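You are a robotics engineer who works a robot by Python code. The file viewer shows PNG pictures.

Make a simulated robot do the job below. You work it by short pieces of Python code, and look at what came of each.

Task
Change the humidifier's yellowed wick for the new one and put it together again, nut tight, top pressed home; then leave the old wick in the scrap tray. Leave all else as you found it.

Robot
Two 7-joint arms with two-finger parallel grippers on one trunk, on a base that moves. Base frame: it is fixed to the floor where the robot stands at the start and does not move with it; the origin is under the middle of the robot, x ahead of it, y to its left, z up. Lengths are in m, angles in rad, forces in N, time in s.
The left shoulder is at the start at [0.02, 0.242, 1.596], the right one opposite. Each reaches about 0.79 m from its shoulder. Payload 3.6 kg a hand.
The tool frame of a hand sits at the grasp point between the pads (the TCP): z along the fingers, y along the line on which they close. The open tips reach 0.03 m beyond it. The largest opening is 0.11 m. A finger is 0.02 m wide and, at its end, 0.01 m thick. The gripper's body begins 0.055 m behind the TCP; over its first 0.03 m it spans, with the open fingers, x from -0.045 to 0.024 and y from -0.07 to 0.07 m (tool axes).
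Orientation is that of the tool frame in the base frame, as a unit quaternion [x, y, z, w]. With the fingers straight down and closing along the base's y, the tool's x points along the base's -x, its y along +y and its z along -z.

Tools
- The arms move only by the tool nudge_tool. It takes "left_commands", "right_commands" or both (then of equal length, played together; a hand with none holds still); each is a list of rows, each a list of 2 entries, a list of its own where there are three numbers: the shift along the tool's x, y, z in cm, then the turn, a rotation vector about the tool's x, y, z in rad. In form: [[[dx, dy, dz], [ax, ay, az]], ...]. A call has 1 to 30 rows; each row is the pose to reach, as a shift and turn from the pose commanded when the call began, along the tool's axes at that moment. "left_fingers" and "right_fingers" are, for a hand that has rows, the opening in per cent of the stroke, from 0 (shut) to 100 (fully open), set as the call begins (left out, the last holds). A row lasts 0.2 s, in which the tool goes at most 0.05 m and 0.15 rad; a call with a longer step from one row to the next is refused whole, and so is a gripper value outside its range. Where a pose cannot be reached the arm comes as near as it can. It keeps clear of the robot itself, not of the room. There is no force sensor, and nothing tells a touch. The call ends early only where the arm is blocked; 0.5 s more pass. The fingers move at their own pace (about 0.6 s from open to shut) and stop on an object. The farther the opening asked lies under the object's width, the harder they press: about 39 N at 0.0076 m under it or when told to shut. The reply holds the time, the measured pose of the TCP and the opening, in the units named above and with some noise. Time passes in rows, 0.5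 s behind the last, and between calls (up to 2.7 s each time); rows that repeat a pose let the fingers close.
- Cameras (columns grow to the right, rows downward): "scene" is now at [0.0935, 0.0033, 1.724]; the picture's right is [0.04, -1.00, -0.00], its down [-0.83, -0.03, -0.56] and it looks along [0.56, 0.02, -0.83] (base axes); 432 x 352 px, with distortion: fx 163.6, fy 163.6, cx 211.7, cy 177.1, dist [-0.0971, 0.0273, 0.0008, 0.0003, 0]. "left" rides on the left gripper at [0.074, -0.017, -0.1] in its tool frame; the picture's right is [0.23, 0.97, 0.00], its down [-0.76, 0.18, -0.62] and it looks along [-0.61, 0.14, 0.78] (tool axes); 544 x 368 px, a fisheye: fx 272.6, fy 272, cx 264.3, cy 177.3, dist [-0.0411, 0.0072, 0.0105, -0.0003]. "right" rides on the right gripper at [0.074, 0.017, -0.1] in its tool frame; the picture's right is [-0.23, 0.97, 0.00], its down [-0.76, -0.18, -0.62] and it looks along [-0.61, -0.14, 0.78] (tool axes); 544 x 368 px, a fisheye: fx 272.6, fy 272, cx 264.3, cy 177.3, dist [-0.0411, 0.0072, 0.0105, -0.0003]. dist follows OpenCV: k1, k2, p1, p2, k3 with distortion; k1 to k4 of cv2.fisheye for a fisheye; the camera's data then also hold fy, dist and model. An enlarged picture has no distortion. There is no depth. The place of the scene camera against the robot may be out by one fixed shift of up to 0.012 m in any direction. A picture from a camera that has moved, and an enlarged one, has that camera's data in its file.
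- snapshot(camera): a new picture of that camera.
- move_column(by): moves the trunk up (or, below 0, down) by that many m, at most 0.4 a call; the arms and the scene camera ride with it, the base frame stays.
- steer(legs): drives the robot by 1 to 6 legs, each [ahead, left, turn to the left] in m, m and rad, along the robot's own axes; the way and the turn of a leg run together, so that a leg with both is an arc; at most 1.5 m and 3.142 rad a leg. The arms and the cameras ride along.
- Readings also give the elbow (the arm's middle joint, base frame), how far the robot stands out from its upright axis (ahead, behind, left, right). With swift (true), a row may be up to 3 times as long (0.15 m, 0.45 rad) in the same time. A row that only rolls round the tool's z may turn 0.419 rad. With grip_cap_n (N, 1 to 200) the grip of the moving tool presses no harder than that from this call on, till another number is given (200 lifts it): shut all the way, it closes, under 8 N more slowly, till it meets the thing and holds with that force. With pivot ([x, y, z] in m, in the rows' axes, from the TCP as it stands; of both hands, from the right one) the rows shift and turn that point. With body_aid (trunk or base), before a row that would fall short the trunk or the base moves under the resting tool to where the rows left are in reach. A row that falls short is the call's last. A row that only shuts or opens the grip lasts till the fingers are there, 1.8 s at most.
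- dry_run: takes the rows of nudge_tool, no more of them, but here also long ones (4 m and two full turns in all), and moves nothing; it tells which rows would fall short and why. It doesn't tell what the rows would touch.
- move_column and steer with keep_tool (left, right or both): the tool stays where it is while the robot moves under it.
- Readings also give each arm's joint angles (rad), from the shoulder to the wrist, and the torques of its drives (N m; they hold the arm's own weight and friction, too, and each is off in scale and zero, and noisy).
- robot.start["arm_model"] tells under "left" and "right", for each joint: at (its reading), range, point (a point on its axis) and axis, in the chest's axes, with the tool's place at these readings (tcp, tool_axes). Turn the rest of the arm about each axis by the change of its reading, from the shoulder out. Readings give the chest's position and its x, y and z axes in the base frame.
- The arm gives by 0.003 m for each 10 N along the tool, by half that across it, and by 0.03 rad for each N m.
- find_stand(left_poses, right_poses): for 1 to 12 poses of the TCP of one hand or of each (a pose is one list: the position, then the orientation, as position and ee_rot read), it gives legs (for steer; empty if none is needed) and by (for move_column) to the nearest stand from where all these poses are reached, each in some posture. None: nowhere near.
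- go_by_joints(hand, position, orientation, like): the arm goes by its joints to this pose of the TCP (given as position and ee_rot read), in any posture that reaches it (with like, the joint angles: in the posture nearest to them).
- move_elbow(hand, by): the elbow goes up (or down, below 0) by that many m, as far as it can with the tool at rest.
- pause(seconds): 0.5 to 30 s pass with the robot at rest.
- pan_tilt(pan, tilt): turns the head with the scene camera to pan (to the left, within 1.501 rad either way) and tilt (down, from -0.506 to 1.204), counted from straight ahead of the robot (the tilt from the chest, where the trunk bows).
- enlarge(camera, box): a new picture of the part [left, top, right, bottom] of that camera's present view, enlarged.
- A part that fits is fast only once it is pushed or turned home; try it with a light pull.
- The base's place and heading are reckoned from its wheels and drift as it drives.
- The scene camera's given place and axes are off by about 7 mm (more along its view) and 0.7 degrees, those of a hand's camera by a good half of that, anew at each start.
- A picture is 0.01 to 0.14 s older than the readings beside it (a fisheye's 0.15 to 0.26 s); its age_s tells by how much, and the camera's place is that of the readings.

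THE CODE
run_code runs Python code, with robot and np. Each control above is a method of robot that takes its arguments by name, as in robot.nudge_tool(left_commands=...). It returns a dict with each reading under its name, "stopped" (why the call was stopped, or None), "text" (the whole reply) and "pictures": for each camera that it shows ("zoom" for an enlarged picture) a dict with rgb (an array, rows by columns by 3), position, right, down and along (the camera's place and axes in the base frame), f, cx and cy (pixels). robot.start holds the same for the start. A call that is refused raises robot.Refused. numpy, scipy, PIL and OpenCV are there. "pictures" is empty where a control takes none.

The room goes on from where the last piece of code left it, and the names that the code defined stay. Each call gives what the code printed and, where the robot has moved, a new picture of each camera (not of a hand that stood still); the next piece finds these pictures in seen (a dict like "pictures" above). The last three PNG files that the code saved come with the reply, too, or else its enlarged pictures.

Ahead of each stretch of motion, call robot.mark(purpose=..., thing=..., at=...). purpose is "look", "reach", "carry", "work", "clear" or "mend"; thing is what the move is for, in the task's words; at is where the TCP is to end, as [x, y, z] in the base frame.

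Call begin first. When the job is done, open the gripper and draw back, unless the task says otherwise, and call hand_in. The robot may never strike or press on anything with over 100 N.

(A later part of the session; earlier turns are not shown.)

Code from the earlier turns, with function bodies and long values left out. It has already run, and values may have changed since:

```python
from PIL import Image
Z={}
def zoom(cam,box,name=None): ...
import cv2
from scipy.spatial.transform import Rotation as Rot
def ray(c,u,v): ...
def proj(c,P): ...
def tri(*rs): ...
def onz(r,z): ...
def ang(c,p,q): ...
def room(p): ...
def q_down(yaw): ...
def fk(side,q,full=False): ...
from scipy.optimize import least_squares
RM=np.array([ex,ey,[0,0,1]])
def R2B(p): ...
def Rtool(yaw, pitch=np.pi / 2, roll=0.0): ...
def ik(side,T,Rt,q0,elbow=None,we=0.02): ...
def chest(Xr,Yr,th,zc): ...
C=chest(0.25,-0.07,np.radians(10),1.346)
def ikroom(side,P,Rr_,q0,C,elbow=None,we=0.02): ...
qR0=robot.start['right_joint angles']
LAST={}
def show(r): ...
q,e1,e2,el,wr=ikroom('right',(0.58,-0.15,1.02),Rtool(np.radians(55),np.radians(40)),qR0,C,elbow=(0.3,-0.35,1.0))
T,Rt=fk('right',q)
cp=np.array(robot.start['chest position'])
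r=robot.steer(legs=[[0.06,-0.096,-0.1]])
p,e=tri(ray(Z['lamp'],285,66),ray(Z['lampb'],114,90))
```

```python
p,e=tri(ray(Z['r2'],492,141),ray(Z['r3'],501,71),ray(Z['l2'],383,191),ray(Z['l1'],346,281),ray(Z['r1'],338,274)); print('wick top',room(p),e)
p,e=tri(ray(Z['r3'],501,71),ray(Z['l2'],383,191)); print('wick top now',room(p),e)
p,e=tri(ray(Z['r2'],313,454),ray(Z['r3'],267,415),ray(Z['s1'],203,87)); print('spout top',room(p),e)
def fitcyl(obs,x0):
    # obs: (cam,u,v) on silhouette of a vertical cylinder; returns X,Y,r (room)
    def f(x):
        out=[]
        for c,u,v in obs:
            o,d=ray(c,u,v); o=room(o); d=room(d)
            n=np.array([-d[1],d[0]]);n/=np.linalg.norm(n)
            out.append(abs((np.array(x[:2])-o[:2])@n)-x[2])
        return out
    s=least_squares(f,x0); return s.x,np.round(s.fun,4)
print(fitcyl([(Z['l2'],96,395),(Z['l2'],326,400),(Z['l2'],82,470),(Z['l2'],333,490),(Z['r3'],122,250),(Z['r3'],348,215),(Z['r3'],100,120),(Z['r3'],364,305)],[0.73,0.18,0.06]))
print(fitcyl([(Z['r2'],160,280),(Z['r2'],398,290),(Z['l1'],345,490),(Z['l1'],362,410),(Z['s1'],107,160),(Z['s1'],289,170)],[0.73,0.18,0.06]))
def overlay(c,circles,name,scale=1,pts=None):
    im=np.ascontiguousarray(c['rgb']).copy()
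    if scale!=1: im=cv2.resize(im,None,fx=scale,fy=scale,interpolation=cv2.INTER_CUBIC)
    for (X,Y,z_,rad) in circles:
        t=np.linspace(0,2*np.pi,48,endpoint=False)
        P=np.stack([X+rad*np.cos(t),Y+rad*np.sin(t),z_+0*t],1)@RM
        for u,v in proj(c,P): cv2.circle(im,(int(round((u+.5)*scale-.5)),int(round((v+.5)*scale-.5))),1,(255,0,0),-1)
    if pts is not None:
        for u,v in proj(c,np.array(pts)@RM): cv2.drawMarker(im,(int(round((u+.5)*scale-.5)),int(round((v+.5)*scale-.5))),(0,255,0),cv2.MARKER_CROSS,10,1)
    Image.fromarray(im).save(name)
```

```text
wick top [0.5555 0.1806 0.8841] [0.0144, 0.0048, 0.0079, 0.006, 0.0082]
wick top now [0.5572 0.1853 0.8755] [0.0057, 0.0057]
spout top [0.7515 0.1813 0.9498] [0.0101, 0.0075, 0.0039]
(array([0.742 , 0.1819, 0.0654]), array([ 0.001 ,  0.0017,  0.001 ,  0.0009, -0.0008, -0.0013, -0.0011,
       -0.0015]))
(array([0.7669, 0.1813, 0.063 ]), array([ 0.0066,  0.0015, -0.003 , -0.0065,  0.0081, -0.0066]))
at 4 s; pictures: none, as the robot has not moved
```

```python
from scipy.spatial.transform import Slerp
CMD={}
def meas(side,r=None):
    r=r or LAST
    return RM@np.array(r[side+'_position']),RM@Rot.from_quat(r[side+'_ee_rot']).as_matrix()
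def sync(*sides):
    for s in sides or ('left','right'): CMD[s]=meas(s)
def chestnow():
    return RM@np.array(LAST['chest position']),RM@np.array(LAST['chest axes']).T
def path(side,wps,step=0.035,astep=0.12,ease=True,n=None):
    # wps: list of (room pos, room rot or None); dense, eased poses
    P=[CMD[side][0]];Rs=[CMD[side][1]]
    for p,Rr_ in wps:
        P.append(np.array(p,float) if p is not None else P[-1]);Rs.append(Rs[-1] if Rr_ is None else Rr_)
    seg=[max(np.linalg.norm(P[i+1]-P[i])/step,np.linalg.norm(Rot.from_matrix(Rs[i].T@Rs[i+1]).as_rotvec())/astep,1e-6) for i in range(len(P)-1)]
    cum=np.concatenate([[0],np.cumsum(seg)]); tot=cum[-1]
    if n is None: n=max(1,int(np.ceil(tot+(1.5 if ease and tot>1.5 else 0))))
    w=np.ones(n)
    if ease and n>=4: w[0]=0.5;w[-1]=0.35;w[-2]=0.75
    ss=np.cumsum(w)/w.sum()*tot
    sl=Slerp(cum,Rot.from_matrix(np.array(Rs)))
    return [(np.array([np.interp(s,cum,[p[k] for p in P]) for k in range(3)]),sl(min(s,tot)).as_matrix()) for s in ss]
def rows(side,poses):
    p0,R0=CMD[side]
    return [[(R0.T@(p-p0)*100).tolist(),Rot.from_matrix(R0.T@Rr_).as_rotvec().tolist()] for p,Rr_ in poses]
def predict(side,poses):
    Cn=chestnow(); q=np.array(LAST[side+'_joint angles'])
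    for i,(p,Rr_) in enumerate(poses):
        q,e1,e2,el,wr=ikroom(side,p,Rr_,q,Cn)
        if i%3==0 or i==len(poses)-1: print(i,p,'err',e1,e2,'elbow',el,'q',np.round(q,2))
def run(side,poses,fingers=None,quiet=False,**kw):
    a={side+'_commands':rows(side,poses)}
    if fingers is not None: a[side+'_fingers']=fingers
    r=robot.nudge_tool(**a,**kw)
    CMD[side]=poses[-1]
    if quiet: LAST.update({k:v for k,v in r.items() if k!='pictures'})
    else: show(r)
    p,Rm=meas(side); print('  track err mm',np.round((p-CMD[side][0])*1000,1),'rad',np.round(Rot.from_matrix(Rm@CMD[side][1].T).as_rotvec(),3))
    if r['stopped']: print(r['text'])
    return r
sync()
Cn=chestnow(); print(Cn)
ps=path('left',[((0.555,0.168,1.275),Rtool(0))])
predict('left',ps)
print(robot.dry_run(left_commands=rows('left',ps))['text'])
```

```text
(array([ 0.084 , -0.0824,  1.5955]), array([[ 0.9846, -0.1751,  0.0021],
       [ 0.1751,  0.9846, -0.001 ],
       [-0.002 ,  0.0013,  1.    ]]))
0 [0.4685 0.0893 1.1821] err 0.0 0.0 elbow [0.1904 0.1406 1.3112] q [ 0.32 -0.1  -0.34  1.55  0.93 -2.41  1.26]
3 [0.5194 0.1356 1.2368] err 0.0 0.0 elbow [0.2434 0.152  1.3413] q [ 0.52 -0.11 -0.21  1.44  1.07 -2.59  1.19]
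6 [0.555 0.168 1.275] err 0.0 0.0 elbow [0.2807 0.1678 1.3728] q [ 0.68 -0.08 -0.15  1.31  1.14 -2.65  1.11]
every row is in reach
at 4 s; pictures: scene
```

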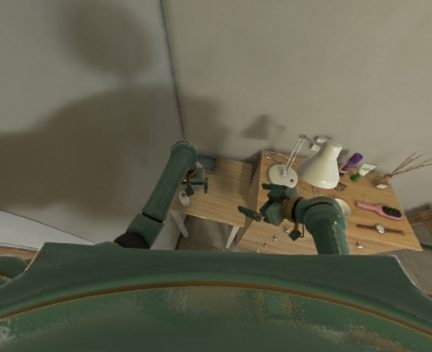

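```python
robot.mark(purpose='reach',thing='humidifier top',at=R2B((0.555,0.11,1.275)).tolist())
r=run('left',path('left',[((0.555,0.11,1.275),Rtool(0))]))
```

```text
stopped: None t 5.5
  left room [0.5543 0.1123 1.2753] gap 0.1099 elbow [0.2805 0.1303 1.3745] q [0.674, -0.195, -0.178, 1.295, 1.063, -2.646, 1.169] tq [13.88, -3.62, 0.3, 4.59, 0.09, -0.04, -0.11]
  right room [ 0.412  -0.1614  1.2693] gap 0.1099 elbow [ 0.0807 -0.3966  1.299 ] q [-0.349, 0.232, -0.127, 2.384, 1.009, -1.443, -0.077] tq [1.01, 2.34, 2.09, 5.47, 0.3, 0.58, -0.03]
  robot x, y, heading [0.0587, -0.1013, -0.097]
  stands out [0.552, 0.295, 0.305, 0.368]
  chest position [0.0583, -0.1019, 1.597]
  chest axes [[0.9952, -0.0978, -0.0012], [0.0978, 0.9952, 0.0], [0.0012, -0.0001, 1.0]]
  head pan, tilt [0.042, 0.974]
  track err mm [-0.7  2.3  0.3] rad [-0.005  0.003 -0.001]
at 5 s; pictures: scene, left
```

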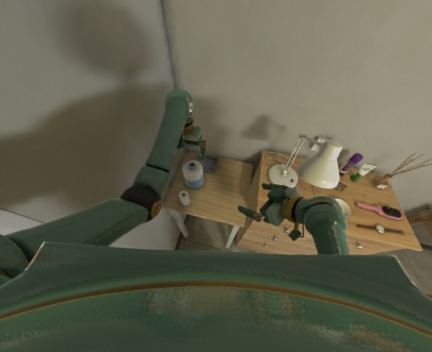

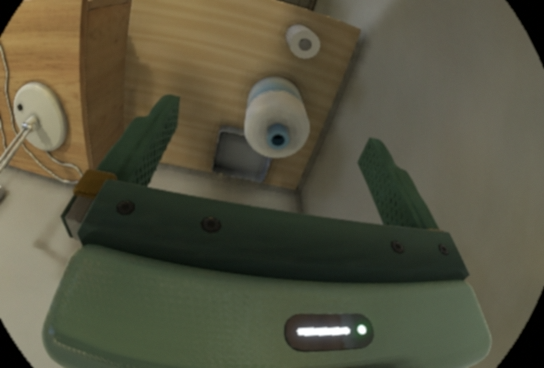

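```python
zoom('left',[195,15,365,195],'l3')
robot.mark(purpose='reach',thing='humidifier top',at=R2B((0.555,0.11,1.045)).tolist())
r=robot.move_column(by=-0.23); show(r); print(r['text'][:300])
zoom('left',[130,0,400,20],'lbase2')
```

```text
{'position': [0.4872, -0.0378, 1.3772], 'right': [0.0452, 0.9989, -0.0024], 'down': [0.7835, -0.0339, 0.6204], 'along': [0.6198, -0.03, -0.7842], 'f': 674.8, 'cx': 220.2, 'cy': 497.4, 'age_s': 0.245, 'rgb': (544, 544, 3)}
stopped: None t 8.8
  left room [0.5544 0.1121 1.046 ] gap 0.1099 elbow [0.2836 0.1283 1.1368] q [0.665, -0.216, -0.162, 1.368, 1.105, -2.742, 1.232] tq [13.6, -3.26, -0.18, 4.7, 0.06, 0.13, -0.15]
  right room [ 0.4113 -0.1616  1.0401] gap 0.1099 elbow [ 0.1579 -0.5121  1.1239] q [-0.202, 0.719, -0.445, 2.419, 0.777, -1.084, 0.326] tq [2.16, 5.56, 4.59, 5.17, 0.05, 0.5, 0.03]
  robot x, y, heading [0.0587, -0.1013, -0.097]
  stands out [0.55, 0.295, 0.305, 0.512]
  chest position [0.0685, -0.1011, 1.3658]
  chest axes [[0.9946, -0.0977, -0.0352], [0.0978, 0.9952, 0.0001], [0.035, -0.0035, 0.9994]]
  head pan, tilt [0.042, 0.974]
time: 8.8
left_position: [0.5641, -0.0421, 1.046]
left_ee_rot: [0.137, 0.991, -0.002, -0.003]
left_finger_gap: 0.1099
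left_joint angles: [0.665, -0.216, -0.162, 1.368, 1.105, -2.742, 1.232]
left_joint torques: [13.6, -3.26, -0.18, 4.7, 0.06, 0.13, -0.15]
left_elbow: [0.3077, 0.0468, 1.1368]
right_po
{'position': [0.4869, -0.0361, 1.1475], 'right': [0.0454, 0.999, -0.0016], 'down': [0.7839, -0.0346, 0.6199], 'along': [0.6192, -0.0293, -0.7847], 'f': 405.6, 'cx': 270.0, 'cy': 585.7, 'age_s': 0.249, 'rgb': (544, 544, 3)}
at 9 s; pictures: scene, right, left, 033_zoom.png, 035_zoom.png
```

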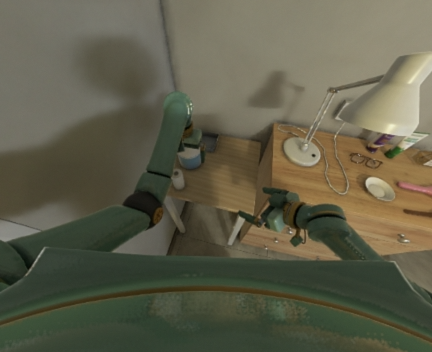

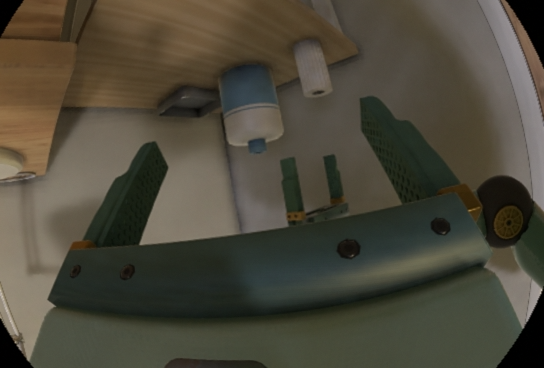

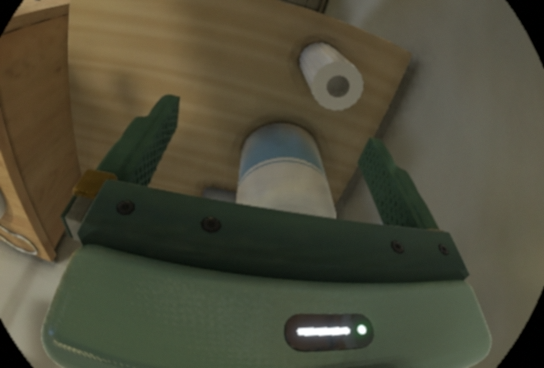

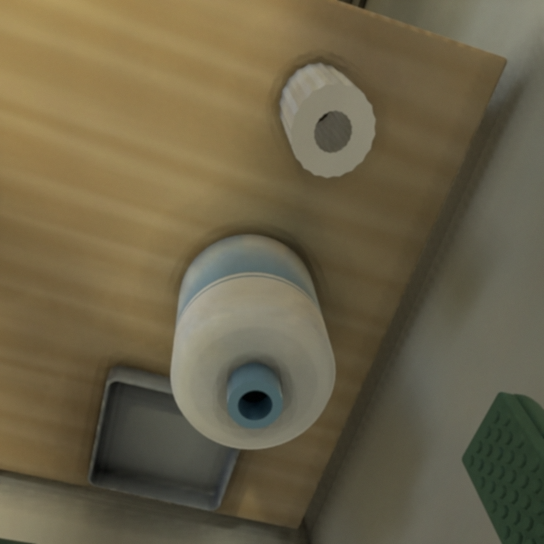

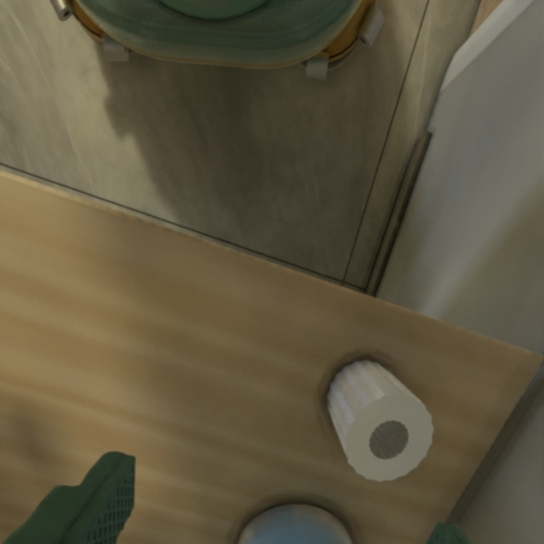

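```python
zoom('scene',[330,35,432,145],'lampc')
zoom('left',[225,35,385,215],'l4')
zoom('right',[205,30,345,165],'r4')
```

```text
{'position': [0.165, -0.1076, 1.4929], 'right': [-0.0565, -0.9984, -0.0001], 'down': [-0.826, 0.0468, -0.5617], 'along': [0.5608, -0.0317, -0.8273], 'f': 469.6, 'cx': -260.8, 'cy': 446.6, 'age_s': 0.035, 'rgb': (349, 432, 3)}
{'position': [0.4869, -0.0361, 1.1475], 'right': [0.0454, 0.999, -0.0016], 'down': [0.7839, -0.0346, 0.6199], 'along': [0.6192, -0.0293, -0.7847], 'f': 688.2, 'cx': 141.5, 'cy': 439.8, 'age_s': 0.249, 'rgb': (544, 544, 3)}
{'position': [0.2443, -0.3327, 1.048], 'right': [-0.5052, 0.8454, 0.1736], 'down': [0.1222, -0.1291, 0.9841], 'along': [0.8543, 0.5183, -0.0381], 'f': 910.4, 'cx': 227.9, 'cy': 581.3, 'age_s': 0.227, 'rgb': (544, 544, 3)}
at 9 s; pictures: 037_zoom.png, 038_zoom.png, 039_zoom.png
```

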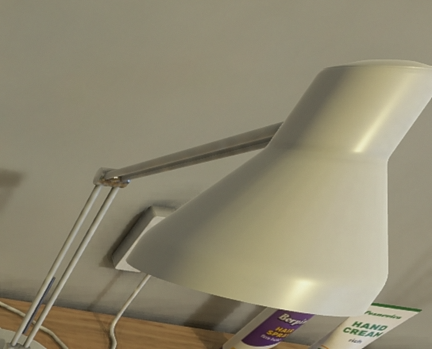

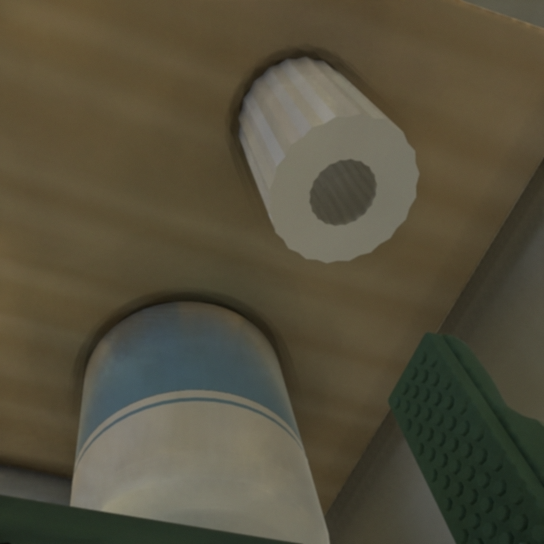

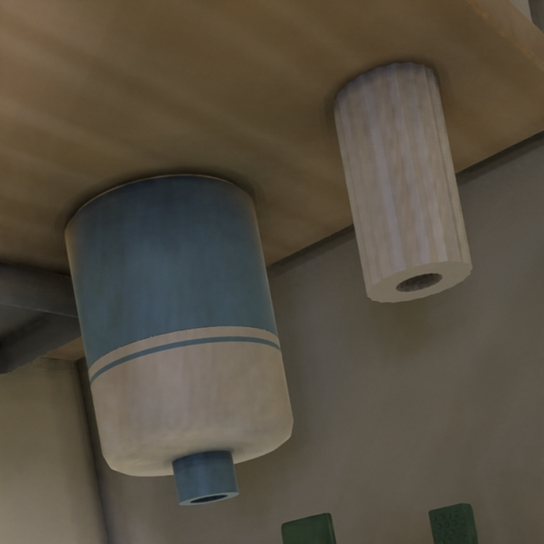

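```python
def T_(*obs):
    p,e=tri(*[ray(Z[k],u,v) for k,u,v in obs]); return room(p),e
print('lamp cap',T_(('lamp',285,66),('lampb',114,90),('lampc',378,66)))
for zz in (1.2,1.22,1.24,1.26): print('rim',[room(onz(ray(Z['lampc'],*uv),zz)) for uv in [(127,258),(250,302),(365,315)]],[room(onz(ray(Z['lamp'],*uv),zz)) for uv in [(62,182),(150,250),(275,268)]])
print('wick L only',T_(('l2',383,191),('l3',333,131),('l4',343,192)))
print('wick L+R',T_(('l3',333,131),('l4',343,192),('r4',419,283)))
print('wick R only',T_(('r3',501,71),('r4',419,283)))
print('spout',T_(('l3',255,405),('r4',208,499)),T_(('r3',267,415),('r4',208,499)))
print('table corner L',T_(('l3',507,59),('lbase2',544,356)))
def onZ(k,u,v,z_): return room(onz(ray(Z[k],u,v),z_))
print('wick base',[onZ('l4',295,58,z_) for z_ in (0.77,0.78,0.79)],[onZ('r4',385,65,z_) for z_ in (0.77,0.78,0.79)])
print('hum base',[onZ('l4',183,302,z_) for z_ in (0.77,0.78,0.79)],[onZ('r4',160,177,z_) for z_ in (0.77,0.78,0.79)])
print(fitcyl([(Z['l4'],77,460),(Z['l4'],303,445),(Z['r4'],88,370),(Z['r4'],280,340),(Z['l3'],176,325),(Z['l3'],323,320)],[0.73,0.18,0.06]))
print(fitcyl([(Z['l4'],255,180),(Z['l4'],370,102),(Z['r4'],350,200),(Z['r4'],455,170)],[0.55,0.18,0.026]))
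```

```text
lamp cap (array([ 0.5861, -0.3433,  1.3932]), [0.0019, 0.0019, 0.0015])
rim [array([ 0.6995, -0.3575,  1.2   ]), array([ 0.6498, -0.4554,  1.2   ]), array([ 0.6524, -0.5529,  1.2   ])] [array([ 0.6415, -0.3296,  1.2   ]), array([ 0.5858, -0.3923,  1.2   ]), array([ 0.5982, -0.4873,  1.2   ])]
rim [array([ 0.6646, -0.3371,  1.22  ]), array([ 0.6183, -0.4284,  1.22  ]), array([ 0.6207, -0.5192,  1.22  ])] [array([ 0.6204, -0.3159,  1.22  ]), array([ 0.5669, -0.3763,  1.22  ]), array([ 0.5788, -0.4676,  1.22  ])]
rim [array([ 0.6297, -0.3167,  1.24  ]), array([ 0.5867, -0.4013,  1.24  ]), array([ 0.589 , -0.4854,  1.24  ])] [array([ 0.5993, -0.3022,  1.24  ]), array([ 0.5479, -0.3602,  1.24  ]), array([ 0.5593, -0.4479,  1.24  ])]
rim [array([ 0.5947, -0.2963,  1.26  ]), array([ 0.5552, -0.3742,  1.26  ]), array([ 0.5572, -0.4517,  1.26  ])] [array([ 0.5782, -0.2886,  1.26  ]), array([ 0.529 , -0.3441,  1.26  ]), array([ 0.5399, -0.4282,  1.26  ])]
wick L only (array([0.5444, 0.1835, 0.8941]), [0.0036, 0.0005, 0.0037])
wick L+R (array([0.5491, 0.1839, 0.8921]), [0.0039, 0.0059, 0.009])
wick R only (array([0.5487, 0.1613, 0.8985]), [0.0014, 0.0014])
spout (array([0.7145, 0.1681, 0.9703]), [0.0075, 0.0075]) (array([0.7092, 0.1494, 0.9748]), [0.0018, 0.0018])
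table corner L (array([0.4846, 0.3037, 0.8098]), [0.0006, 0.0006])
wick base [array([0.5218, 0.1831, 0.77  ]), array([0.5207, 0.1808, 0.78  ]), array([0.5195, 0.1785, 0.79  ])] [array([0.5571, 0.1871, 0.77  ]), array([0.5487, 0.1712, 0.78  ]), array([0.5404, 0.1553, 0.79  ])]
hum base [array([0.6602, 0.1644, 0.77  ]), array([0.6553, 0.1626, 0.78  ]), array([0.6505, 0.1608, 0.79  ])] [array([0.7056, 0.156 , 0.77  ]), array([0.6919, 0.1412, 0.78  ]), array([0.6782, 0.1265, 0.79  ])]
(array([0.7366, 0.1836, 0.0668]), array([-0.0017,  0.0037, -0.0016, -0.0033,  0.0035, -0.0006]))
(array([0.5715, 0.2166, 0.0332]), array([-0.001 ,  0.0074,  0.001 , -0.0073]))
at 9 s; pictures: none, as the robot has not moved
```

```python
robot.mark(purpose='reach',thing='humidifier top',at=R2B((0.712,0.122,1.046)).tolist())
r=robot.steer(legs=[[0.157,-0.018,0.0]]); show(r)
```

```text
stopped: None t 11.1
  left room [0.7119 0.1219 1.0455] gap 0.1099 elbow [0.4432 0.1377 1.1336] q [0.665, -0.215, -0.164, 1.367, 1.105, -2.74, 1.23] tq [13.62, -3.39, -0.21, 5.23, 0.05, 0.1, -0.12]
  right room [ 0.571  -0.152   1.0402] gap 0.1099 elbow [ 0.3181 -0.5035  1.1209] q [-0.202, 0.719, -0.445, 2.417, 0.778, -1.084, 0.326] tq [1.25, 5.01, 4.41, 4.97, -0.13, 0.68, -0.04]
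  robot x, y, heading [0.2115, -0.1344, -0.1]
  stands out [0.549, 0.31, 0.305, 0.512]
  chest position [0.2255, -0.1359, 1.3644]
  chest axes [[0.9947, -0.0964, -0.0346], [0.0964, 0.9953, 0.0002], [0.0344, -0.0035, 0.9994]]
  head pan, tilt [0.042, 0.974]
at 11 s; pictures: scene, right, left
```

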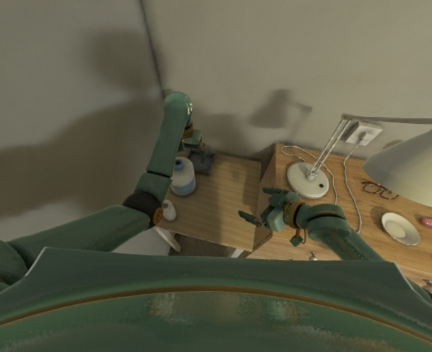

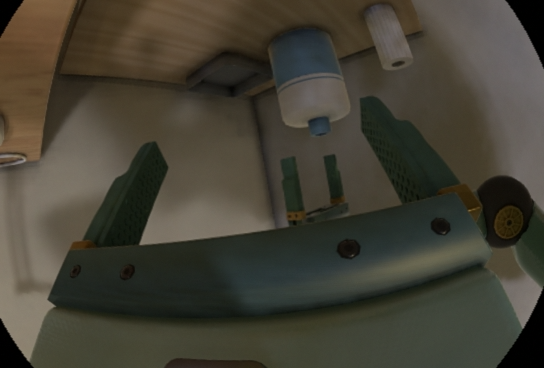

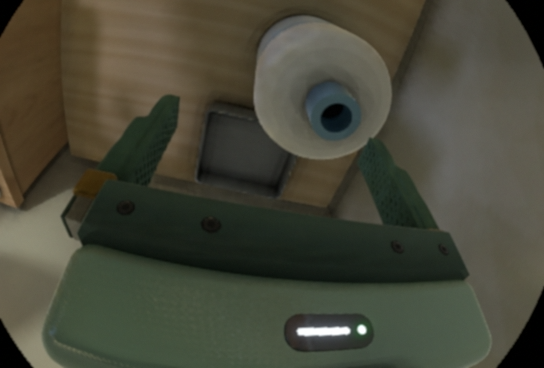

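```python
LAST.update({k:v for k,v in robot.snapshot(camera='left').items() if k!='pictures'})
POSE={}
def zoom(cam,box,name=None,q=True):
    r=robot.enlarge(camera=cam,box=box); z=r['pictures']['zoom']
    if name: Z[name]=z; POSE[name]=(meas('left'),meas('right'))
    if not q: print({a:(np.round(b,4).tolist() if a not in('rgb','model') else (b.shape if a=='rgb' else b)) for a,b in z.items()})
    return z
zoom('left',[245,15,405,175],'l5')
zoom('right',[240,20,385,200],'r5')
zoom('left',[140,60,400,200],'l5b')
```

```text
at 11 s; pictures: 043_zoom.png, 044_zoom.png, 045_zoom.png
```

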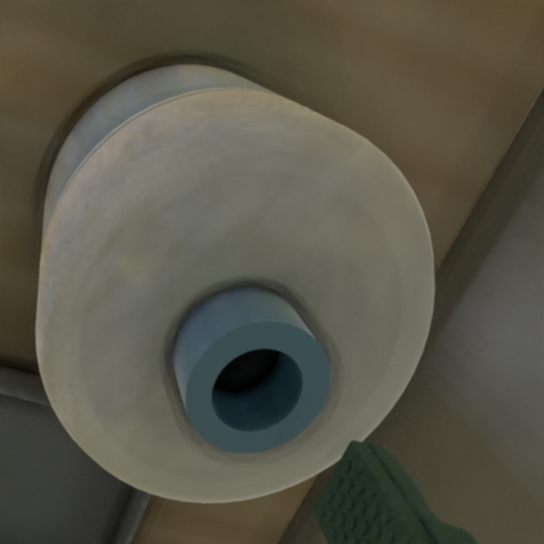

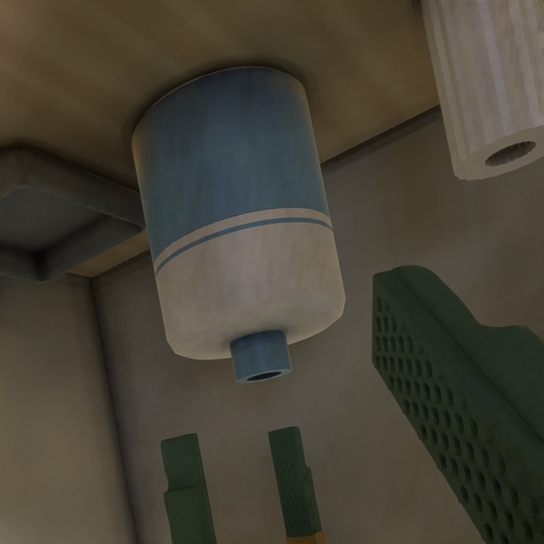

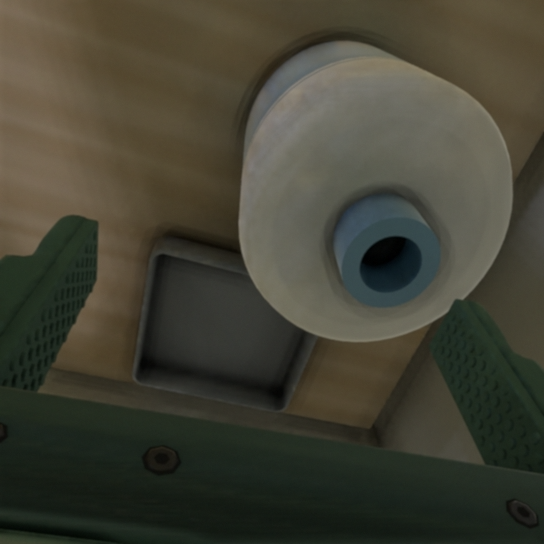

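```python
def toolpt(pose,v): return pose[0]+pose[1]@np.array(v)
def P2(k,pts): return proj(Z[k],np.array(pts)@RM)
pl=POSE['l5b'][0]; pr=POSE['r5'][1]
tips=[(0.01,-0.055,0.03),(-0.01,-0.055,0.03),(0.01,0.055,0.03),(-0.01,0.055,0.03)]
print('left tips in left cam',P2('l5b',[toolpt(pl,t) for t in tips]))
print('left tips in right cam',P2('r5',[toolpt(pl,t) for t in tips]))
print('left tips outer in right cam',P2('r5',[toolpt(pl,(t[0],t[1]*0.065/0.055,t[2])) for t in tips]))
print('right tips in right cam',P2('r5',[toolpt(pr,t) for t in tips]))
print('spout',T_(('l5',257,389),('r5',265,376)),T_(('l5',257,389),('l3',255,405)))
for z_ in (0.96,0.97,0.98,0.99): print(onZ('l5',257,389,z_),np.linalg.norm(onZ('l5',186,400,z_)-onZ('l5',330,378,z_)))
zoom('left',[120,80,200,160],'fa'); zoom('left',[340,120,420,200],'fb'); zoom('right',[270,105,350,185],'fc')
```

```text
left tips in left cam [[ 74.8749 230.8096]
 [ 75.2069 291.9306]
 [433.1145 306.8913]
 [406.7666 356.4817]]
left tips in right cam [[208.5104 434.3836]
 [181.0733 441.0806]
 [300.5859 427.851 ]
 [275.1787 433.593 ]]
left tips outer in right cam [[198.1539 435.1184]
 [170.5603 441.9171]
 [307.3764 427.3692]
 [282.1648 433.0371]]
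right tips in right cam [[-121.4384  393.9544]
 [ -85.5002  461.8704]
 [ 368.9176  290.2217]
 [ 368.8318  373.5738]]
spout (array([0.7125, 0.1721, 0.9739]), [0.0056, 0.0056]) (array([0.7044, 0.1716, 0.9785]), [0.0012, 0.0012])
[0.7127 0.1798 0.96  ] 0.04098484439418432
[0.7088 0.1759 0.97  ] 0.038795483048341226
[0.7048 0.1719 0.98  ] 0.03660612170249792
[0.7009 0.1679 0.99  ] 0.0344167603566548
at 11 s; pictures: 046_zoom.png, 047_zoom.png, 048_zoom.png
```

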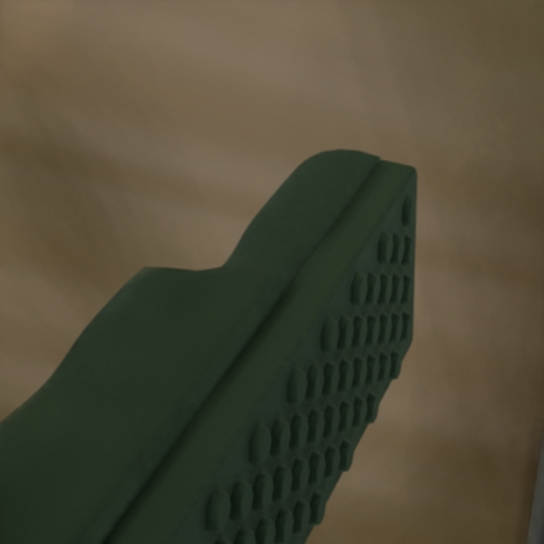

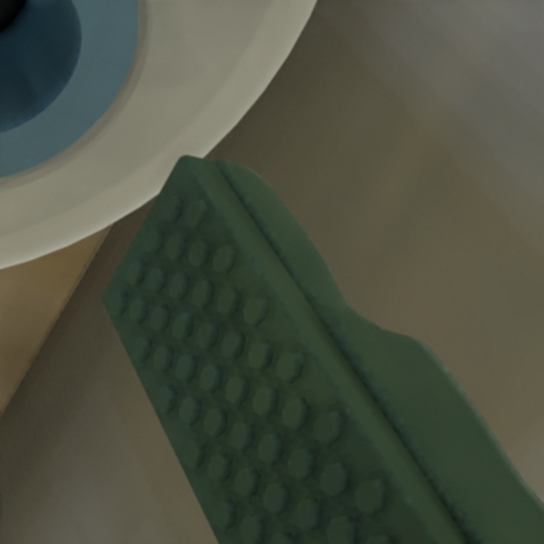

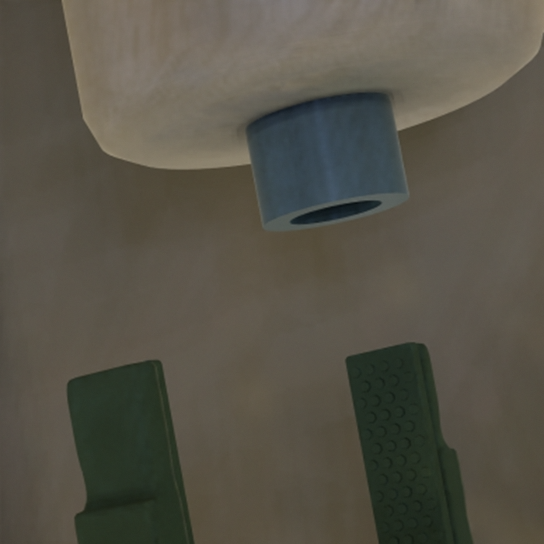

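```python
zoom('right',[110,120,190,200],'fd'); zoom('right',[340,80,420,160],'fe')
print({k:LAST[k] for k in ('time','chest position','robot x, y, heading','left_position','left_ee_rot')})
print(robot.snapshot(camera='left')['text'])
```

```text
{'time': 11.1, 'chest position': [0.2255, -0.1359, 1.3644], 'robot x, y, heading': [0.2115, -0.1344, -0.1], 'left_position': [0.7183, -0.0753, 1.0455], 'left_ee_rot': [0.137, 0.991, -0.002, -0.003]}
taken
at 11 s; pictures: 049_zoom.png, 050_zoom.png
```

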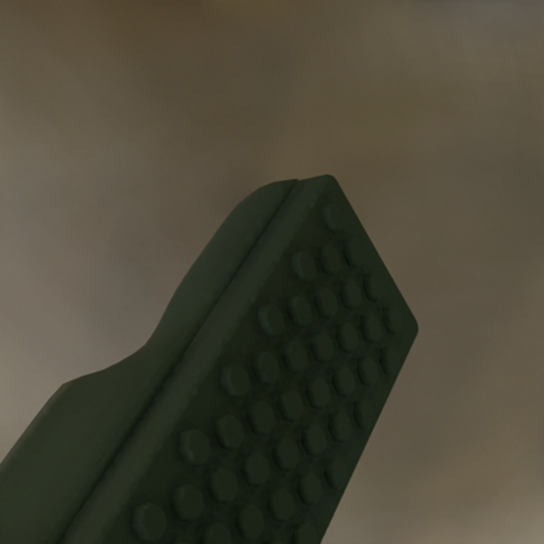

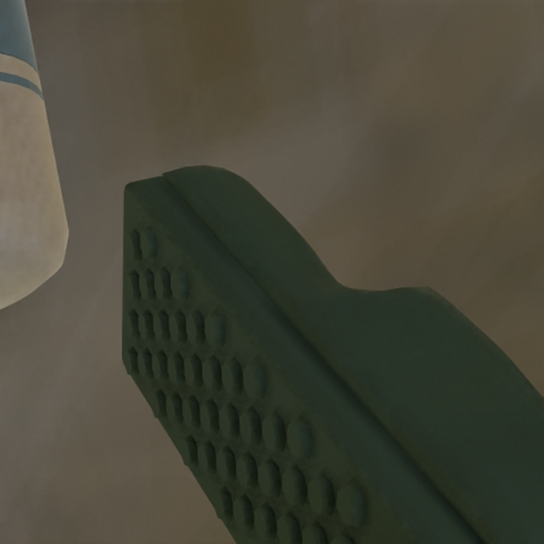

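```python
def camfix(c,d):
    A=np.array([c['right'],c['down'],c['along']]).T
    u,_,vt=np.linalg.svd(A); A=u@vt
    A2=A@Rot.from_rotvec(d[3:6]).as_matrix()
    c2=dict(c); c2['position']=np.array(c['position'])+A@d[:3]; c2['right'],c2['down'],c2['along']=A2.T
    return c2
for k in ('fa','fb','fc','fd','fe','l5','r5','l5b'): pass
SIDE=lambda k:{'fa':'L','fb':'L','fc':'R','fd':'R','fe':'R'}.get(k) or {'l':'L','r':'R','s':'S'}[k[0]]
STAND={'l1':0,'r1':0,'r2':0,'r3':1,'l2':1,'l3':1,'l4':1,'lbase2':1,'r4':1}
OBS=[('wick','l1',346,281),('wick','r1',338,274),('wick','r2',492,141),('wick','l3',333,131),('wick','l4',343,192),('wick','lbase2',389,439),('wick','r4',419,283),('wick','r5',510,153),
     ('spout','r2',313,454),('spout','l3',255,405),('spout','r4',208,499),('spout','l5',257,389),('spout','fc',336,212),
     ('corner','r1',486,106),('corner','l3',507,59),('corner','lbase2',544,356)]
TIP=[('fa',0,(1,-1),417,168),('fa',0,(-1,-1),412,343),('fb',0,(1,1),186,155),('fb',0,(-1,1),103,298),
     ('fc',0,(-1,1),346,358),('fc',0,(1,1),412,343),('fc',0,(1,-1),161,361),
     ('fd',1,(1,-1),332,174),('fd',1,(-1,-1),420,329),('fe',1,(1,1),124,185),('fe',1,(-1,1),122,360)]
PTS={'wick':(0.55,0.18,0.89),'spout':(0.71,0.175,0.975),'corner':(0.485,0.305,0.79)}
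def bundle(verbose=True):
    names=list(PTS)
    def unpack(x):
        return {'L':x[0:6],'R':x[6:12],'S':x[12:18]},{0:x[18:21],1:x[21:24]},x[24:27],{n:x[27+3*i:30+3*i] for i,n in enumerate(names)}
    def resid(c,P,u,v,sig):
        o,d=ray(c,u,v); w=P-o; return np.cross(d,w)/np.hypot(sig,0.0012*np.linalg.norm(w))
    def f(x,parts=False):
        D,St,g,Pt=unpack(x); out=[];info=[]
        for n,k,u,v in OBS:
            P=Pt[n].copy()
            if k in STAND:
                s=St[STAND[k]]; P=P+np.array([s[0]-s[2]*P[1],s[1]+s[2]*(P[0]-0.1),0])
            c=camfix(Z[k],D[SIDE(k)]); e=resid(c,RM.T@P,u,v,0.0008); out.append(e); info.append((n,k,np.round(np.linalg.norm(e),1)))
        for k,h,(sx,sy),u,v in TIP:
            P=toolpt(POSE[k][h],(sx*(0.01+g[0]),sy*(0.055+g[1]),0.03+g[2]))
            own=(SIDE(k)=='L')==(h==0)
            c=camfix(Z[k],D[SIDE(k)]); e=resid(c,RM.T@P,u,v,0.0003 if own else 0.0012); out.append(e); info.append(('tip',k,np.round(np.linalg.norm(e),1)))
        for s_ in 'LR': out+= [D[s_][:3]/0.003,D[s_][3:]/0.006]
        out+=[D['S'][:3]/0.009,D['S'][3:]/0.01,St[0]/[0.008,0.008,0.008],St[1]/[0.005,0.005,0.004],g/[0.001,0.001,0.001]]
        return info if parts else np.concatenate(out)
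    x0=np.concatenate([np.zeros(27)]+[np.array(PTS[n],float) for n in names])
    s=least_squares(f,x0,x_scale=0.003); D,St,g,Pt=unpack(s.x)
    if verbose:
        print(D,St,g); print(f(s.x,True))
        sd=np.sqrt(np.diag(np.linalg.inv(s.jac.T@s.jac)))
        for i,n in enumerate(names): print(n,Pt[n],'sd',sd[27+3*i:30+3*i])
    return D,Pt
D,Pt=bundle()
```

```text
{'L': array([-0.0073,  0.0032, -0.0021, -0.0039,  0.0002,  0.0009]), 'R': array([0.002 , 0.0008, 0.0099, 0.0016, 0.0131, 0.0112]), 'S': array([-0.,  0., -0.,  0.,  0.,  0.])} {0: array([ 0.0011, -0.0042, -0.001 ]), 1: array([-0.0009, -0.0023, -0.0004])} [-0.0003  0.001  -0.0007]
[('wick', 'l1', np.float64(2.8)), ('wick', 'r1', np.float64(1.3)), ('wick', 'r2', np.float64(2.9)), ('wick', 'l3', np.float64(2.6)), ('wick', 'l4', np.float64(1.2)), ('wick', 'lbase2', np.float64(1.4)), ('wick', 'r4', np.float64(1.1)), ('wick', 'r5', np.float64(1.0)), ('spout', 'r2', np.float64(1.4)), ('spout', 'l3', np.float64(0.5)), ('spout', 'r4', np.float64(2.5)), ('spout', 'l5', np.float64(0.4)), ('spout', 'fc', np.float64(1.3)), ('corner', 'r1', np.float64(0.6)), ('corner', 'l3', np.float64(1.4)), ('corner', 'lbase2', np.float64(0.8)), ('tip', 'fa', np.float64(0.1)), ('tip', 'fa', np.float64(0.2)), ('tip', 'fb', np.float64(0.5)), ('tip', 'fb', np.float64(0.4)), ('tip', 'fc', np.float64(0.4)), ('tip', 'fc', np.float64(0.6)), ('tip', 'fc', np.float64(0.0)), ('tip', 'fd', np.float64(1.6)), ('tip', 'fd', np.float64(1.2)), ('tip', 'fe', np.float64(1.5)), ('tip', 'fe', np.float64(0.8))]
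wick [0.549  0.1818 0.9003] sd [0.001  0.0014 0.0013]
spout [0.7108 0.168  0.9781] sd [0.0009 0.001  0.0014]
corner [0.4896 0.3032 0.8076] sd [0.0014 0.0029 0.0036]
at 11 s; pictures: none, as the robot has not moved
```

```python
def CF(k): return camfix(Z[k],D[SIDE(k)])
def onZ(k,u,v,z_): return room(onz(ray(CF(k),u,v),z_))
def oncyl(k,u,v,X,Y,rad,far=False):
    o,d=ray(CF(k),u,v); o=room(o); d=room(d); w=o[:2]-[X,Y]
    a_=d[:2]@d[:2]; b=w@d[:2]; c_=w@w-rad*rad; disc=b*b-a_*c_
    t=(-b+(1 if far else -1)*np.sqrt(max(disc,0)))/a_; return o+t*d
print('body',fitcyl([(CF('r5'),155,270),(CF('r5'),331,225),(CF('r5'),133,150),(CF('r5'),308,105),(CF('l5'),39,270),(CF('l5'),310,108),(CF('l5'),45,210)],[0.71,0.17,0.06]))
print('spout',fitcyl([(CF('fc'),254,175),(CF('fc'),400,145),(CF('l5'),179,385),(CF('l5'),305,322)],[0.71,0.17,0.02]))
X,Y=Pt['spout'][:2]
for nm,uv in [('bottom',(222,69)),('band lo',(240,214)),('stripe',(241,227))]: print(nm,oncyl('r5',*uv,X,Y,0.06))
print('spout root',oncyl('fc',320,98,X,Y,0.0185),'spout top near',oncyl('fc',334,200,X,Y,0.0185))
print('wick',[onZ('l4',*uv,0.9) for uv in [(270,200),(418,180),(310,196),(376,187)]], oncyl('r4',385,65,0.549,0.182,0.025),oncyl('r4',418,266,0.549,0.182,0.025))
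print('tray',[onZ('l5b',*uv,0.825) for uv in [(150,248),(135,383),(285,410)]])
overlay(CF('r5'),[(X,Y,0.80,0.06),(X,Y,0.89,0.06),(X,Y,0.978,0.0185),(0.549,0.182,0.9,0.025)],'o1.png')
overlay(CF('l5'),[(X,Y,0.80,0.06),(X,Y,0.89,0.06),(X,Y,0.978,0.0185)],'o2.png')
```

```text
body (array([0.7082, 0.166 , 0.059 ]), array([ 0.0002,  0.0002, -0.0005,  0.001 ,  0.0004, -0.0013,  0.0001]))
spout (array([0.7091, 0.166 , 0.0187]), array([ 0.    ,  0.0001, -0.    , -0.0001]))
bottom [0.673  0.1215 0.8026]
band lo [0.6779 0.1179 0.8908]
stripe [0.6787 0.1174 0.8986]
spout root [0.7003 0.1528 0.9531] spout top near [0.7016 0.152  0.979 ]
wick [array([0.5566, 0.1556, 0.9   ]), array([0.5377, 0.2048, 0.9   ]), array([0.5519, 0.1693, 0.9   ]), array([0.5434, 0.1912, 0.9   ])] [0.5349 0.1614 0.7971] [0.5377 0.1597 0.8982]
tray [array([0.7994, 0.0555, 0.825 ]), array([0.9291, 0.0538, 0.825 ]), array([0.9305, 0.1913, 0.825 ])]
at 11 s; pictures: o1.png, o2.png
```

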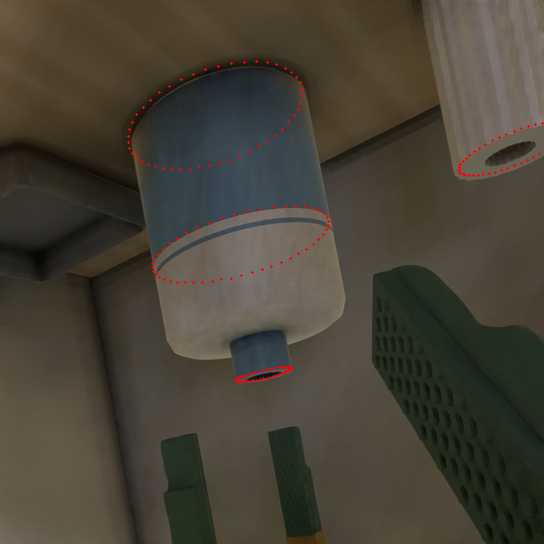

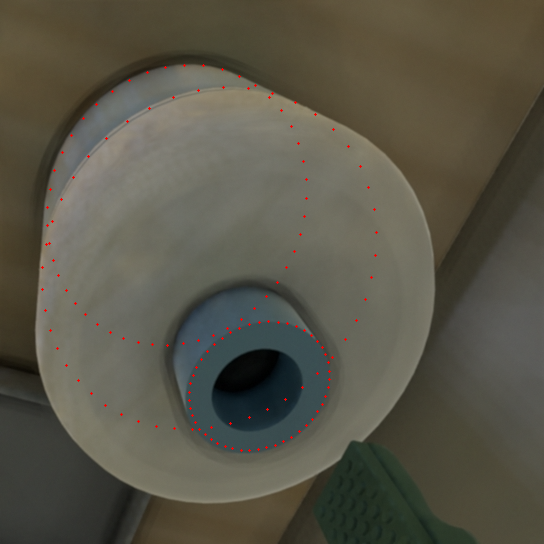

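```python
AX=np.array([0.7095,0.1665])
Cn=chestnow()
for dz in (0,0.05,0.08):
    print('dz',dz)
    Cc=(Cn[0]+[0,0,dz],Cn[1])
    for P in [(0.7095,0.1665,1.08),(0.7095,0.1665,1.05),(0.7095,0.1665,0.9),(0.549,0.182,0.88),(0.56,0.182,0.95),(0.62,0.17,1.04),(0.7,0.0,1.07),(0.7,-0.03,0.89),(0.58,0.06,0.83),(0.62,0.06,0.88)]:
        q,e1,e2,el,wr=ikroom('left',P,Rtool(0),LAST['left_joint angles'],Cc)
        print(P,e1,e2,np.round(q,2),el)
    q,e1,e2,el,wr=ikroom('right',(0.675,0.11,0.862),Rtool(np.radians(55),np.radians(35)),LAST['right_joint angles'],Cc); print('R',e1,e2,np.round(q,2),el)
```

```text
dz 0
(0.7095, 0.1665, 1.08) 0.0 0.0 [ 0.72 -0.4   0.19  1.45  0.81 -2.86  0.97] [0.4528 0.0947 1.1572]
(0.7095, 0.1665, 1.05) 0.0 0.0 [ 0.66 -0.17 -0.07  1.41  1.15 -2.82  1.19] [0.441  0.1523 1.1328]
(0.7095, 0.1665, 0.9) 0.0 0.0 [ 0.62  0.01 -0.38  1.02  0.83 -1.91  0.75] [0.4235 0.1998 1.1188]
(0.549, 0.182, 0.88) 0.0 0.0 [ 0.07  0.16 -0.3   1.73  0.9  -2.13  0.88] [0.2624 0.2196 1.056 ]
(0.56, 0.182, 0.95) 0.0 0.0 [ 0.12  0.03 -0.18  1.89  1.1  -2.59  1.07] [0.2833 0.1854 1.0554]
(0.62, 0.17, 1.04) 0.0069 0.039 [ 0.37 -0.4   0.11  1.84  0.81 -2.86  0.89] [0.3707 0.076  1.1007]
(0.7, 0.0, 1.07) 0.0 0.0 [ 0.68 -0.4  -0.33  1.31  1.14 -2.81  1.53] [0.4422 0.077  1.1534]
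(0.7, -0.03, 0.89) 0.0 0.0 [ 0.71 -0.33 -0.61  0.68  0.67 -1.7   0.98] [0.448  0.0921 1.1531]
(0.58, 0.06, 0.83) 0.0 0.0 [ 0.23  0.01 -0.61  1.36  0.7  -1.84  1.  ] [0.3168 0.1723 1.0628]
(0.62, 0.06, 0.88) 0.0 0.0 [ 0.33 -0.05 -0.54  1.38  0.79 -2.04  1.05] [0.3488 0.1609 1.0741]
R 0.0 0.0 [ 0.35 -0.12 -0.78  0.99  0.36 -0.39 -0.04] [ 0.418  -0.228   1.0778]
dz 0.05
(0.7095, 0.1665, 1.08) 0.0 0.0 [ 0.65 -0.11 -0.16  1.38  1.12 -2.66  1.13] [0.4354 0.17   1.1771]
(0.7095, 0.1665, 1.05) 0.0 0.0 [ 0.63 -0.05 -0.23  1.32  1.04 -2.46  1.03] [0.4288 0.1842 1.1718]
(0.7095, 0.1665, 0.9) 0.0 0.0 [ 0.67 -0.   -0.45  0.76  0.75 -1.62  0.62] [0.4354 0.1956 1.1782]
(0.549, 0.182, 0.88) 0.0 0.0 [ 0.09  0.19 -0.37  1.55  0.79 -1.87  0.78] [0.2659 0.2285 1.1079]
(0.56, 0.182, 0.95) 0.0 0.0 [ 0.11  0.13 -0.28  1.75  0.95 -2.24  0.92] [0.2742 0.213  1.1065]
(0.62, 0.17, 1.04) 0.0 0.0 [ 0.32 -0.11 -0.12  1.74  1.15 -2.79  1.16] [0.3507 0.1538 1.1252]
(0.7, 0.0, 1.07) 0.0 0.0 [ 0.64 -0.33 -0.41  1.23  0.95 -2.47  1.3 ] [0.4354 0.094  1.1901]
(0.7, -0.03, 0.89) 0.0048 0.019 [ 0.88 -0.4  -0.97  0.19  0.91 -1.24  0.81] [0.4709 0.0685 1.2417]
(0.58, 0.06, 0.83) 0.0 0.0 [ 0.28 -0.01 -0.65  1.13  0.61 -1.59  0.9 ] [0.33   0.1688 1.1169]
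(0.62, 0.06, 0.88) 0.0 0.0 [ 0.36 -0.05 -0.59  1.18  0.69 -1.78  0.94] [0.3557 0.1631 1.1269]
R 0.0 0.0 [ 0.49 -0.19 -0.98  0.56  0.43 -0.05 -0.08] [ 0.4469 -0.1978  1.15  ]
dz 0.08
(0.7095, 0.1665, 1.08) 0.0 0.0 [ 0.63 -0.05 -0.23  1.32  1.04 -2.46  1.03] [0.4288 0.1842 1.2018]
(0.7095, 0.1665, 1.05) 0.0 0.0 [ 0.62 -0.02 -0.28  1.25  0.97 -2.28  0.94] [0.4242 0.1924 1.1987]
(0.7095, 0.1665, 0.9) 0.0 0.0 [ 0.75 -0.04 -0.49  0.5   0.71 -1.4   0.51] [0.4543 0.1854 1.2253]
(0.549, 0.182, 0.88) 0.0 0.0 [ 0.11  0.2  -0.41  1.43  0.74 -1.72  0.72] [0.2721 0.2302 1.139 ]
(0.56, 0.182, 0.95) 0.0 0.0 [ 0.11  0.16 -0.32  1.66  0.88 -2.07  0.85] [0.2733 0.2213 1.1376]
(0.62, 0.17, 1.04) 0.0 0.0 [ 0.31 -0.01 -0.22  1.68  1.07 -2.54  1.07] [0.3418 0.1837 1.1514]
(0.7, 0.0, 1.07) 0.0 0.0 [ 0.63 -0.29 -0.47  1.17  0.89 -2.31  1.22] [0.4337 0.104  1.2153]
(0.7, -0.03, 0.89) 0.0159 0.058 [ 0.86 -0.37 -1.26  0.19  1.12 -1.11  0.8 ] [0.4631 0.0718 1.2595]
(0.58, 0.06, 0.83) 0.0 0.0 [ 0.32 -0.04 -0.67  0.95  0.57 -1.42  0.83] [0.3434 0.1619 1.1519]
(0.62, 0.06, 0.88) 0.0 0.0 [ 0.39 -0.06 -0.62  1.03  0.64 -1.61  0.87] [0.3641 0.1602 1.1608]
R 0.0118 0.015 [ 0.59 -0.31 -1.18  0.19  0.29  0.2   0.16] [ 0.4534 -0.1571  1.204 ]
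at 11 s; pictures: none, as the robot has not moved
```

```python
robot.mark(purpose='reach',thing='humidifier top',at=R2B((AX[0],AX[1],0.988)).tolist())
r=robot.move_column(by=0.045,keep_tool='both'); show(r)
sync()
ps=path('left',[((AX[0],AX[1],1.025),Rtool(0)),((AX[0],AX[1],0.988),None)],step=0.02)
predict('left',ps)
r=run('left',ps,fingers=58)
zoom('right',[270,95,360,185],'r6'); zoom('left',[190,70,370,220],'l6')
```

```text
stopped: None t 12.5
  left room [0.7137 0.1221 1.0453] gap 0.1099 elbow [0.4357 0.1655 1.1766] q [0.649, -0.11, -0.3, 1.258, 1.026, -2.424, 1.087] tq [14.11, -3.51, 1.07, 5.34, 0.12, -0.07, -0.08]
  right room [ 0.5727 -0.1513  1.0401] gap 0.1099 elbow [ 0.3082 -0.4967  1.1595] q [-0.234, 0.691, -0.483, 2.279, 0.717, -0.929, 0.211] tq [1.8, 5.47, 4.14, 5.71, 0.05, 0.55, 0.02]
  robot x, y, heading [0.2113, -0.1343, -0.1]
  stands out [0.554, 0.31, 0.3, 0.505]
  chest position [0.2212, -0.1344, 1.4081]
  chest axes [[0.9951, -0.0963, -0.022], [0.0964, 0.9953, 0.0002], [0.0219, -0.0023, 0.9998]]
  head pan, tilt [0.042, 0.974]
0 [0.7129 0.1306 1.0414] err 0.0 0.0 elbow [0.4332 0.1715 1.173 ] q [ 0.65 -0.09 -0.3   1.25  1.02 -2.4   1.06]
3 [0.7095 0.1665 1.0086] err 0.0 0.0 elbow [0.4238 0.1994 1.1666] q [ 0.62  0.   -0.33  1.21  0.99 -2.23  0.93]
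5 [0.7095 0.1665 0.988 ] err 0.0 0.0 elbow [0.4226 0.2026 1.166 ] q [ 0.62  0.02 -0.36  1.15  0.95 -2.12  0.87]
stopped: None t 14.0
  left room [0.7095 0.1664 0.9888] gap 0.0641 elbow [0.4219 0.2013 1.1658] q [0.616, 0.017, -0.354, 1.161, 0.942, -2.124, 0.873] tq [13.66, -1.15, 1.93, 5.27, 0.09, -0.01, -0.04]
  right room [ 0.5728 -0.1512  1.0405] gap 0.1099 elbow [ 0.306  -0.4963  1.1584] q [-0.234, 0.691, -0.483, 2.279, 0.717, -0.93, 0.211] tq [1.63, 4.89, 4.23, 5.35, 0.07, 0.63, 0.01]
  robot x, y, heading [0.2113, -0.1343, -0.1]
  stands out [0.56, 0.31, 0.301, 0.505]
  chest position [0.2211, -0.1342, 1.4082]
  chest axes [[0.9951, -0.0963, -0.0219], [0.0963, 0.9953, 0.0001], [0.0218, -0.0022, 0.9998]]
  head pan, tilt [0.042, 0.974]
  track err mm [ 0.  -0.1  0.8] rad [ 0.001 -0.004 -0.001]
at 14 s; pictures: scene, left, 054_zoom.png, 055_zoom.png
```

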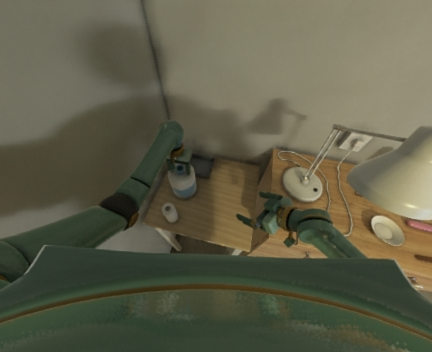

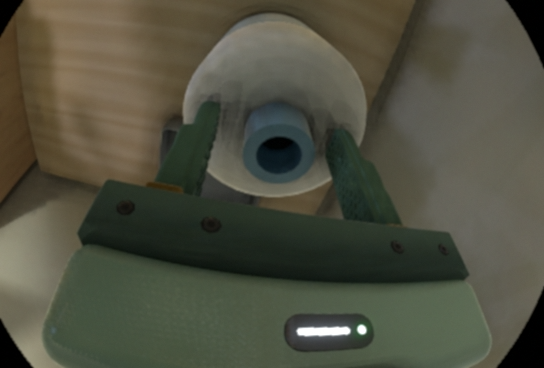

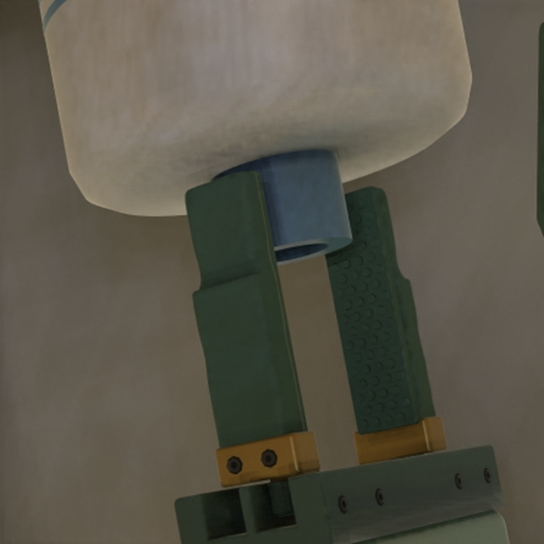

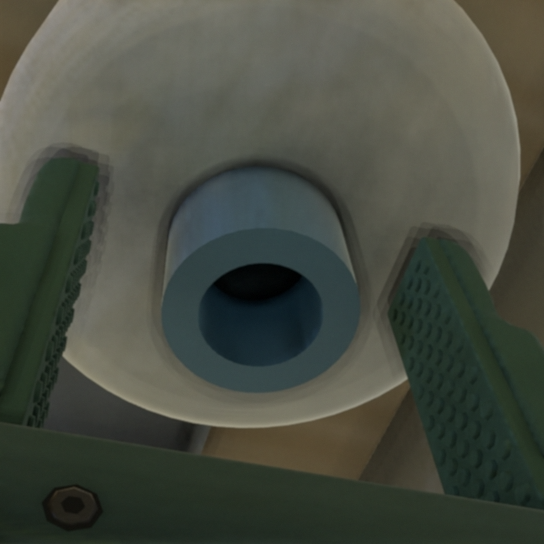

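```python
def fitcircle(obs,x0,fix=None):
    # obs: (key,u,v) on a horizontal circle; x=(X,Y,z,r); fix: dict index->value
    fix=fix or {}; free=[i for i in range(4) if i not in fix]
    rs=[(room(o),room(d)) for o,d in [ray(CF(k),u,v) for k,u,v in obs]]
    def full(y):
        x=np.array(x0,float); x[free]=y
        for i,v in fix.items(): x[i]=v
        return x
    def f(y):
        x=full(y); return [ (np.linalg.norm(onz(r_,x[2])[:2]-x[:2])-x[3])*min(1,1.3*abs(r_[1][2])) for r_ in rs]
    s=least_squares(f,np.array(x0,float)[free],x_scale=0.001); return full(s.x),np.round(s.fun*1000,1)
o6=[('l6',162,312),('l6',360,312),('l6',261,228),('l6',261,392)]
print(fitcircle(o6,[0.71,0.167,0.978,0.0187],{3:0.0187}),fitcircle(o6,[0.71,0.167,0.978,0.0187],{2:0.978}))
o5=[('l5',186,405),('l5',330,372),('l5',265,322),('l5',248,453)]
print(fitcircle(o5+o6,[0.71,0.167,0.978,0.0187]))
pl=meas('left'); g=LAST['left_finger_gap']/2+0.001
print(proj(CF('l6'),np.array([toolpt(pl,(sx*0.0097,sy*g,0.0293)) for sx,sy in [(1,-1),(1,1),(-1,1)]])@RM))
print(proj(CF('r6'),np.array([toolpt(pl,(sx*0.0097,sy*g,0.0293)) for sx,sy in [(1,-1),(1,1),(-1,1)]])@RM))
overlay(CF('r6'),[(AX[0],AX[1],0.978,0.0187),(AX[0],AX[1],0.953,0.0187)],'o1.png',pts=[toolpt(pl,(sx*0.0097,sy*g,0.0293)) for sx,sy in [(1,-1),(1,1),(-1,1),(-1,-1)]])
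```

```text
(array([0.7123, 0.1686, 0.9768, 0.0187]), array([ 0.,  0., -0., -0.])) (array([0.7115, 0.1683, 0.978 , 0.0185]), array([ 0.,  0., -0., -0.]))
(array([0.7119, 0.1685, 0.977 , 0.0189]), array([ 0.3,  0.2,  0.3,  0. , -0.2, -0.2, -0.4, -0.1]))
[[ 95.7008 178.5294]
 [419.3018 248.9367]
 [384.5839 325.185 ]]
[[249.5521 172.4966]
 [361.4165 186.084 ]
 [306.8512 204.5739]]
at 14 s; pictures: o1.png
```

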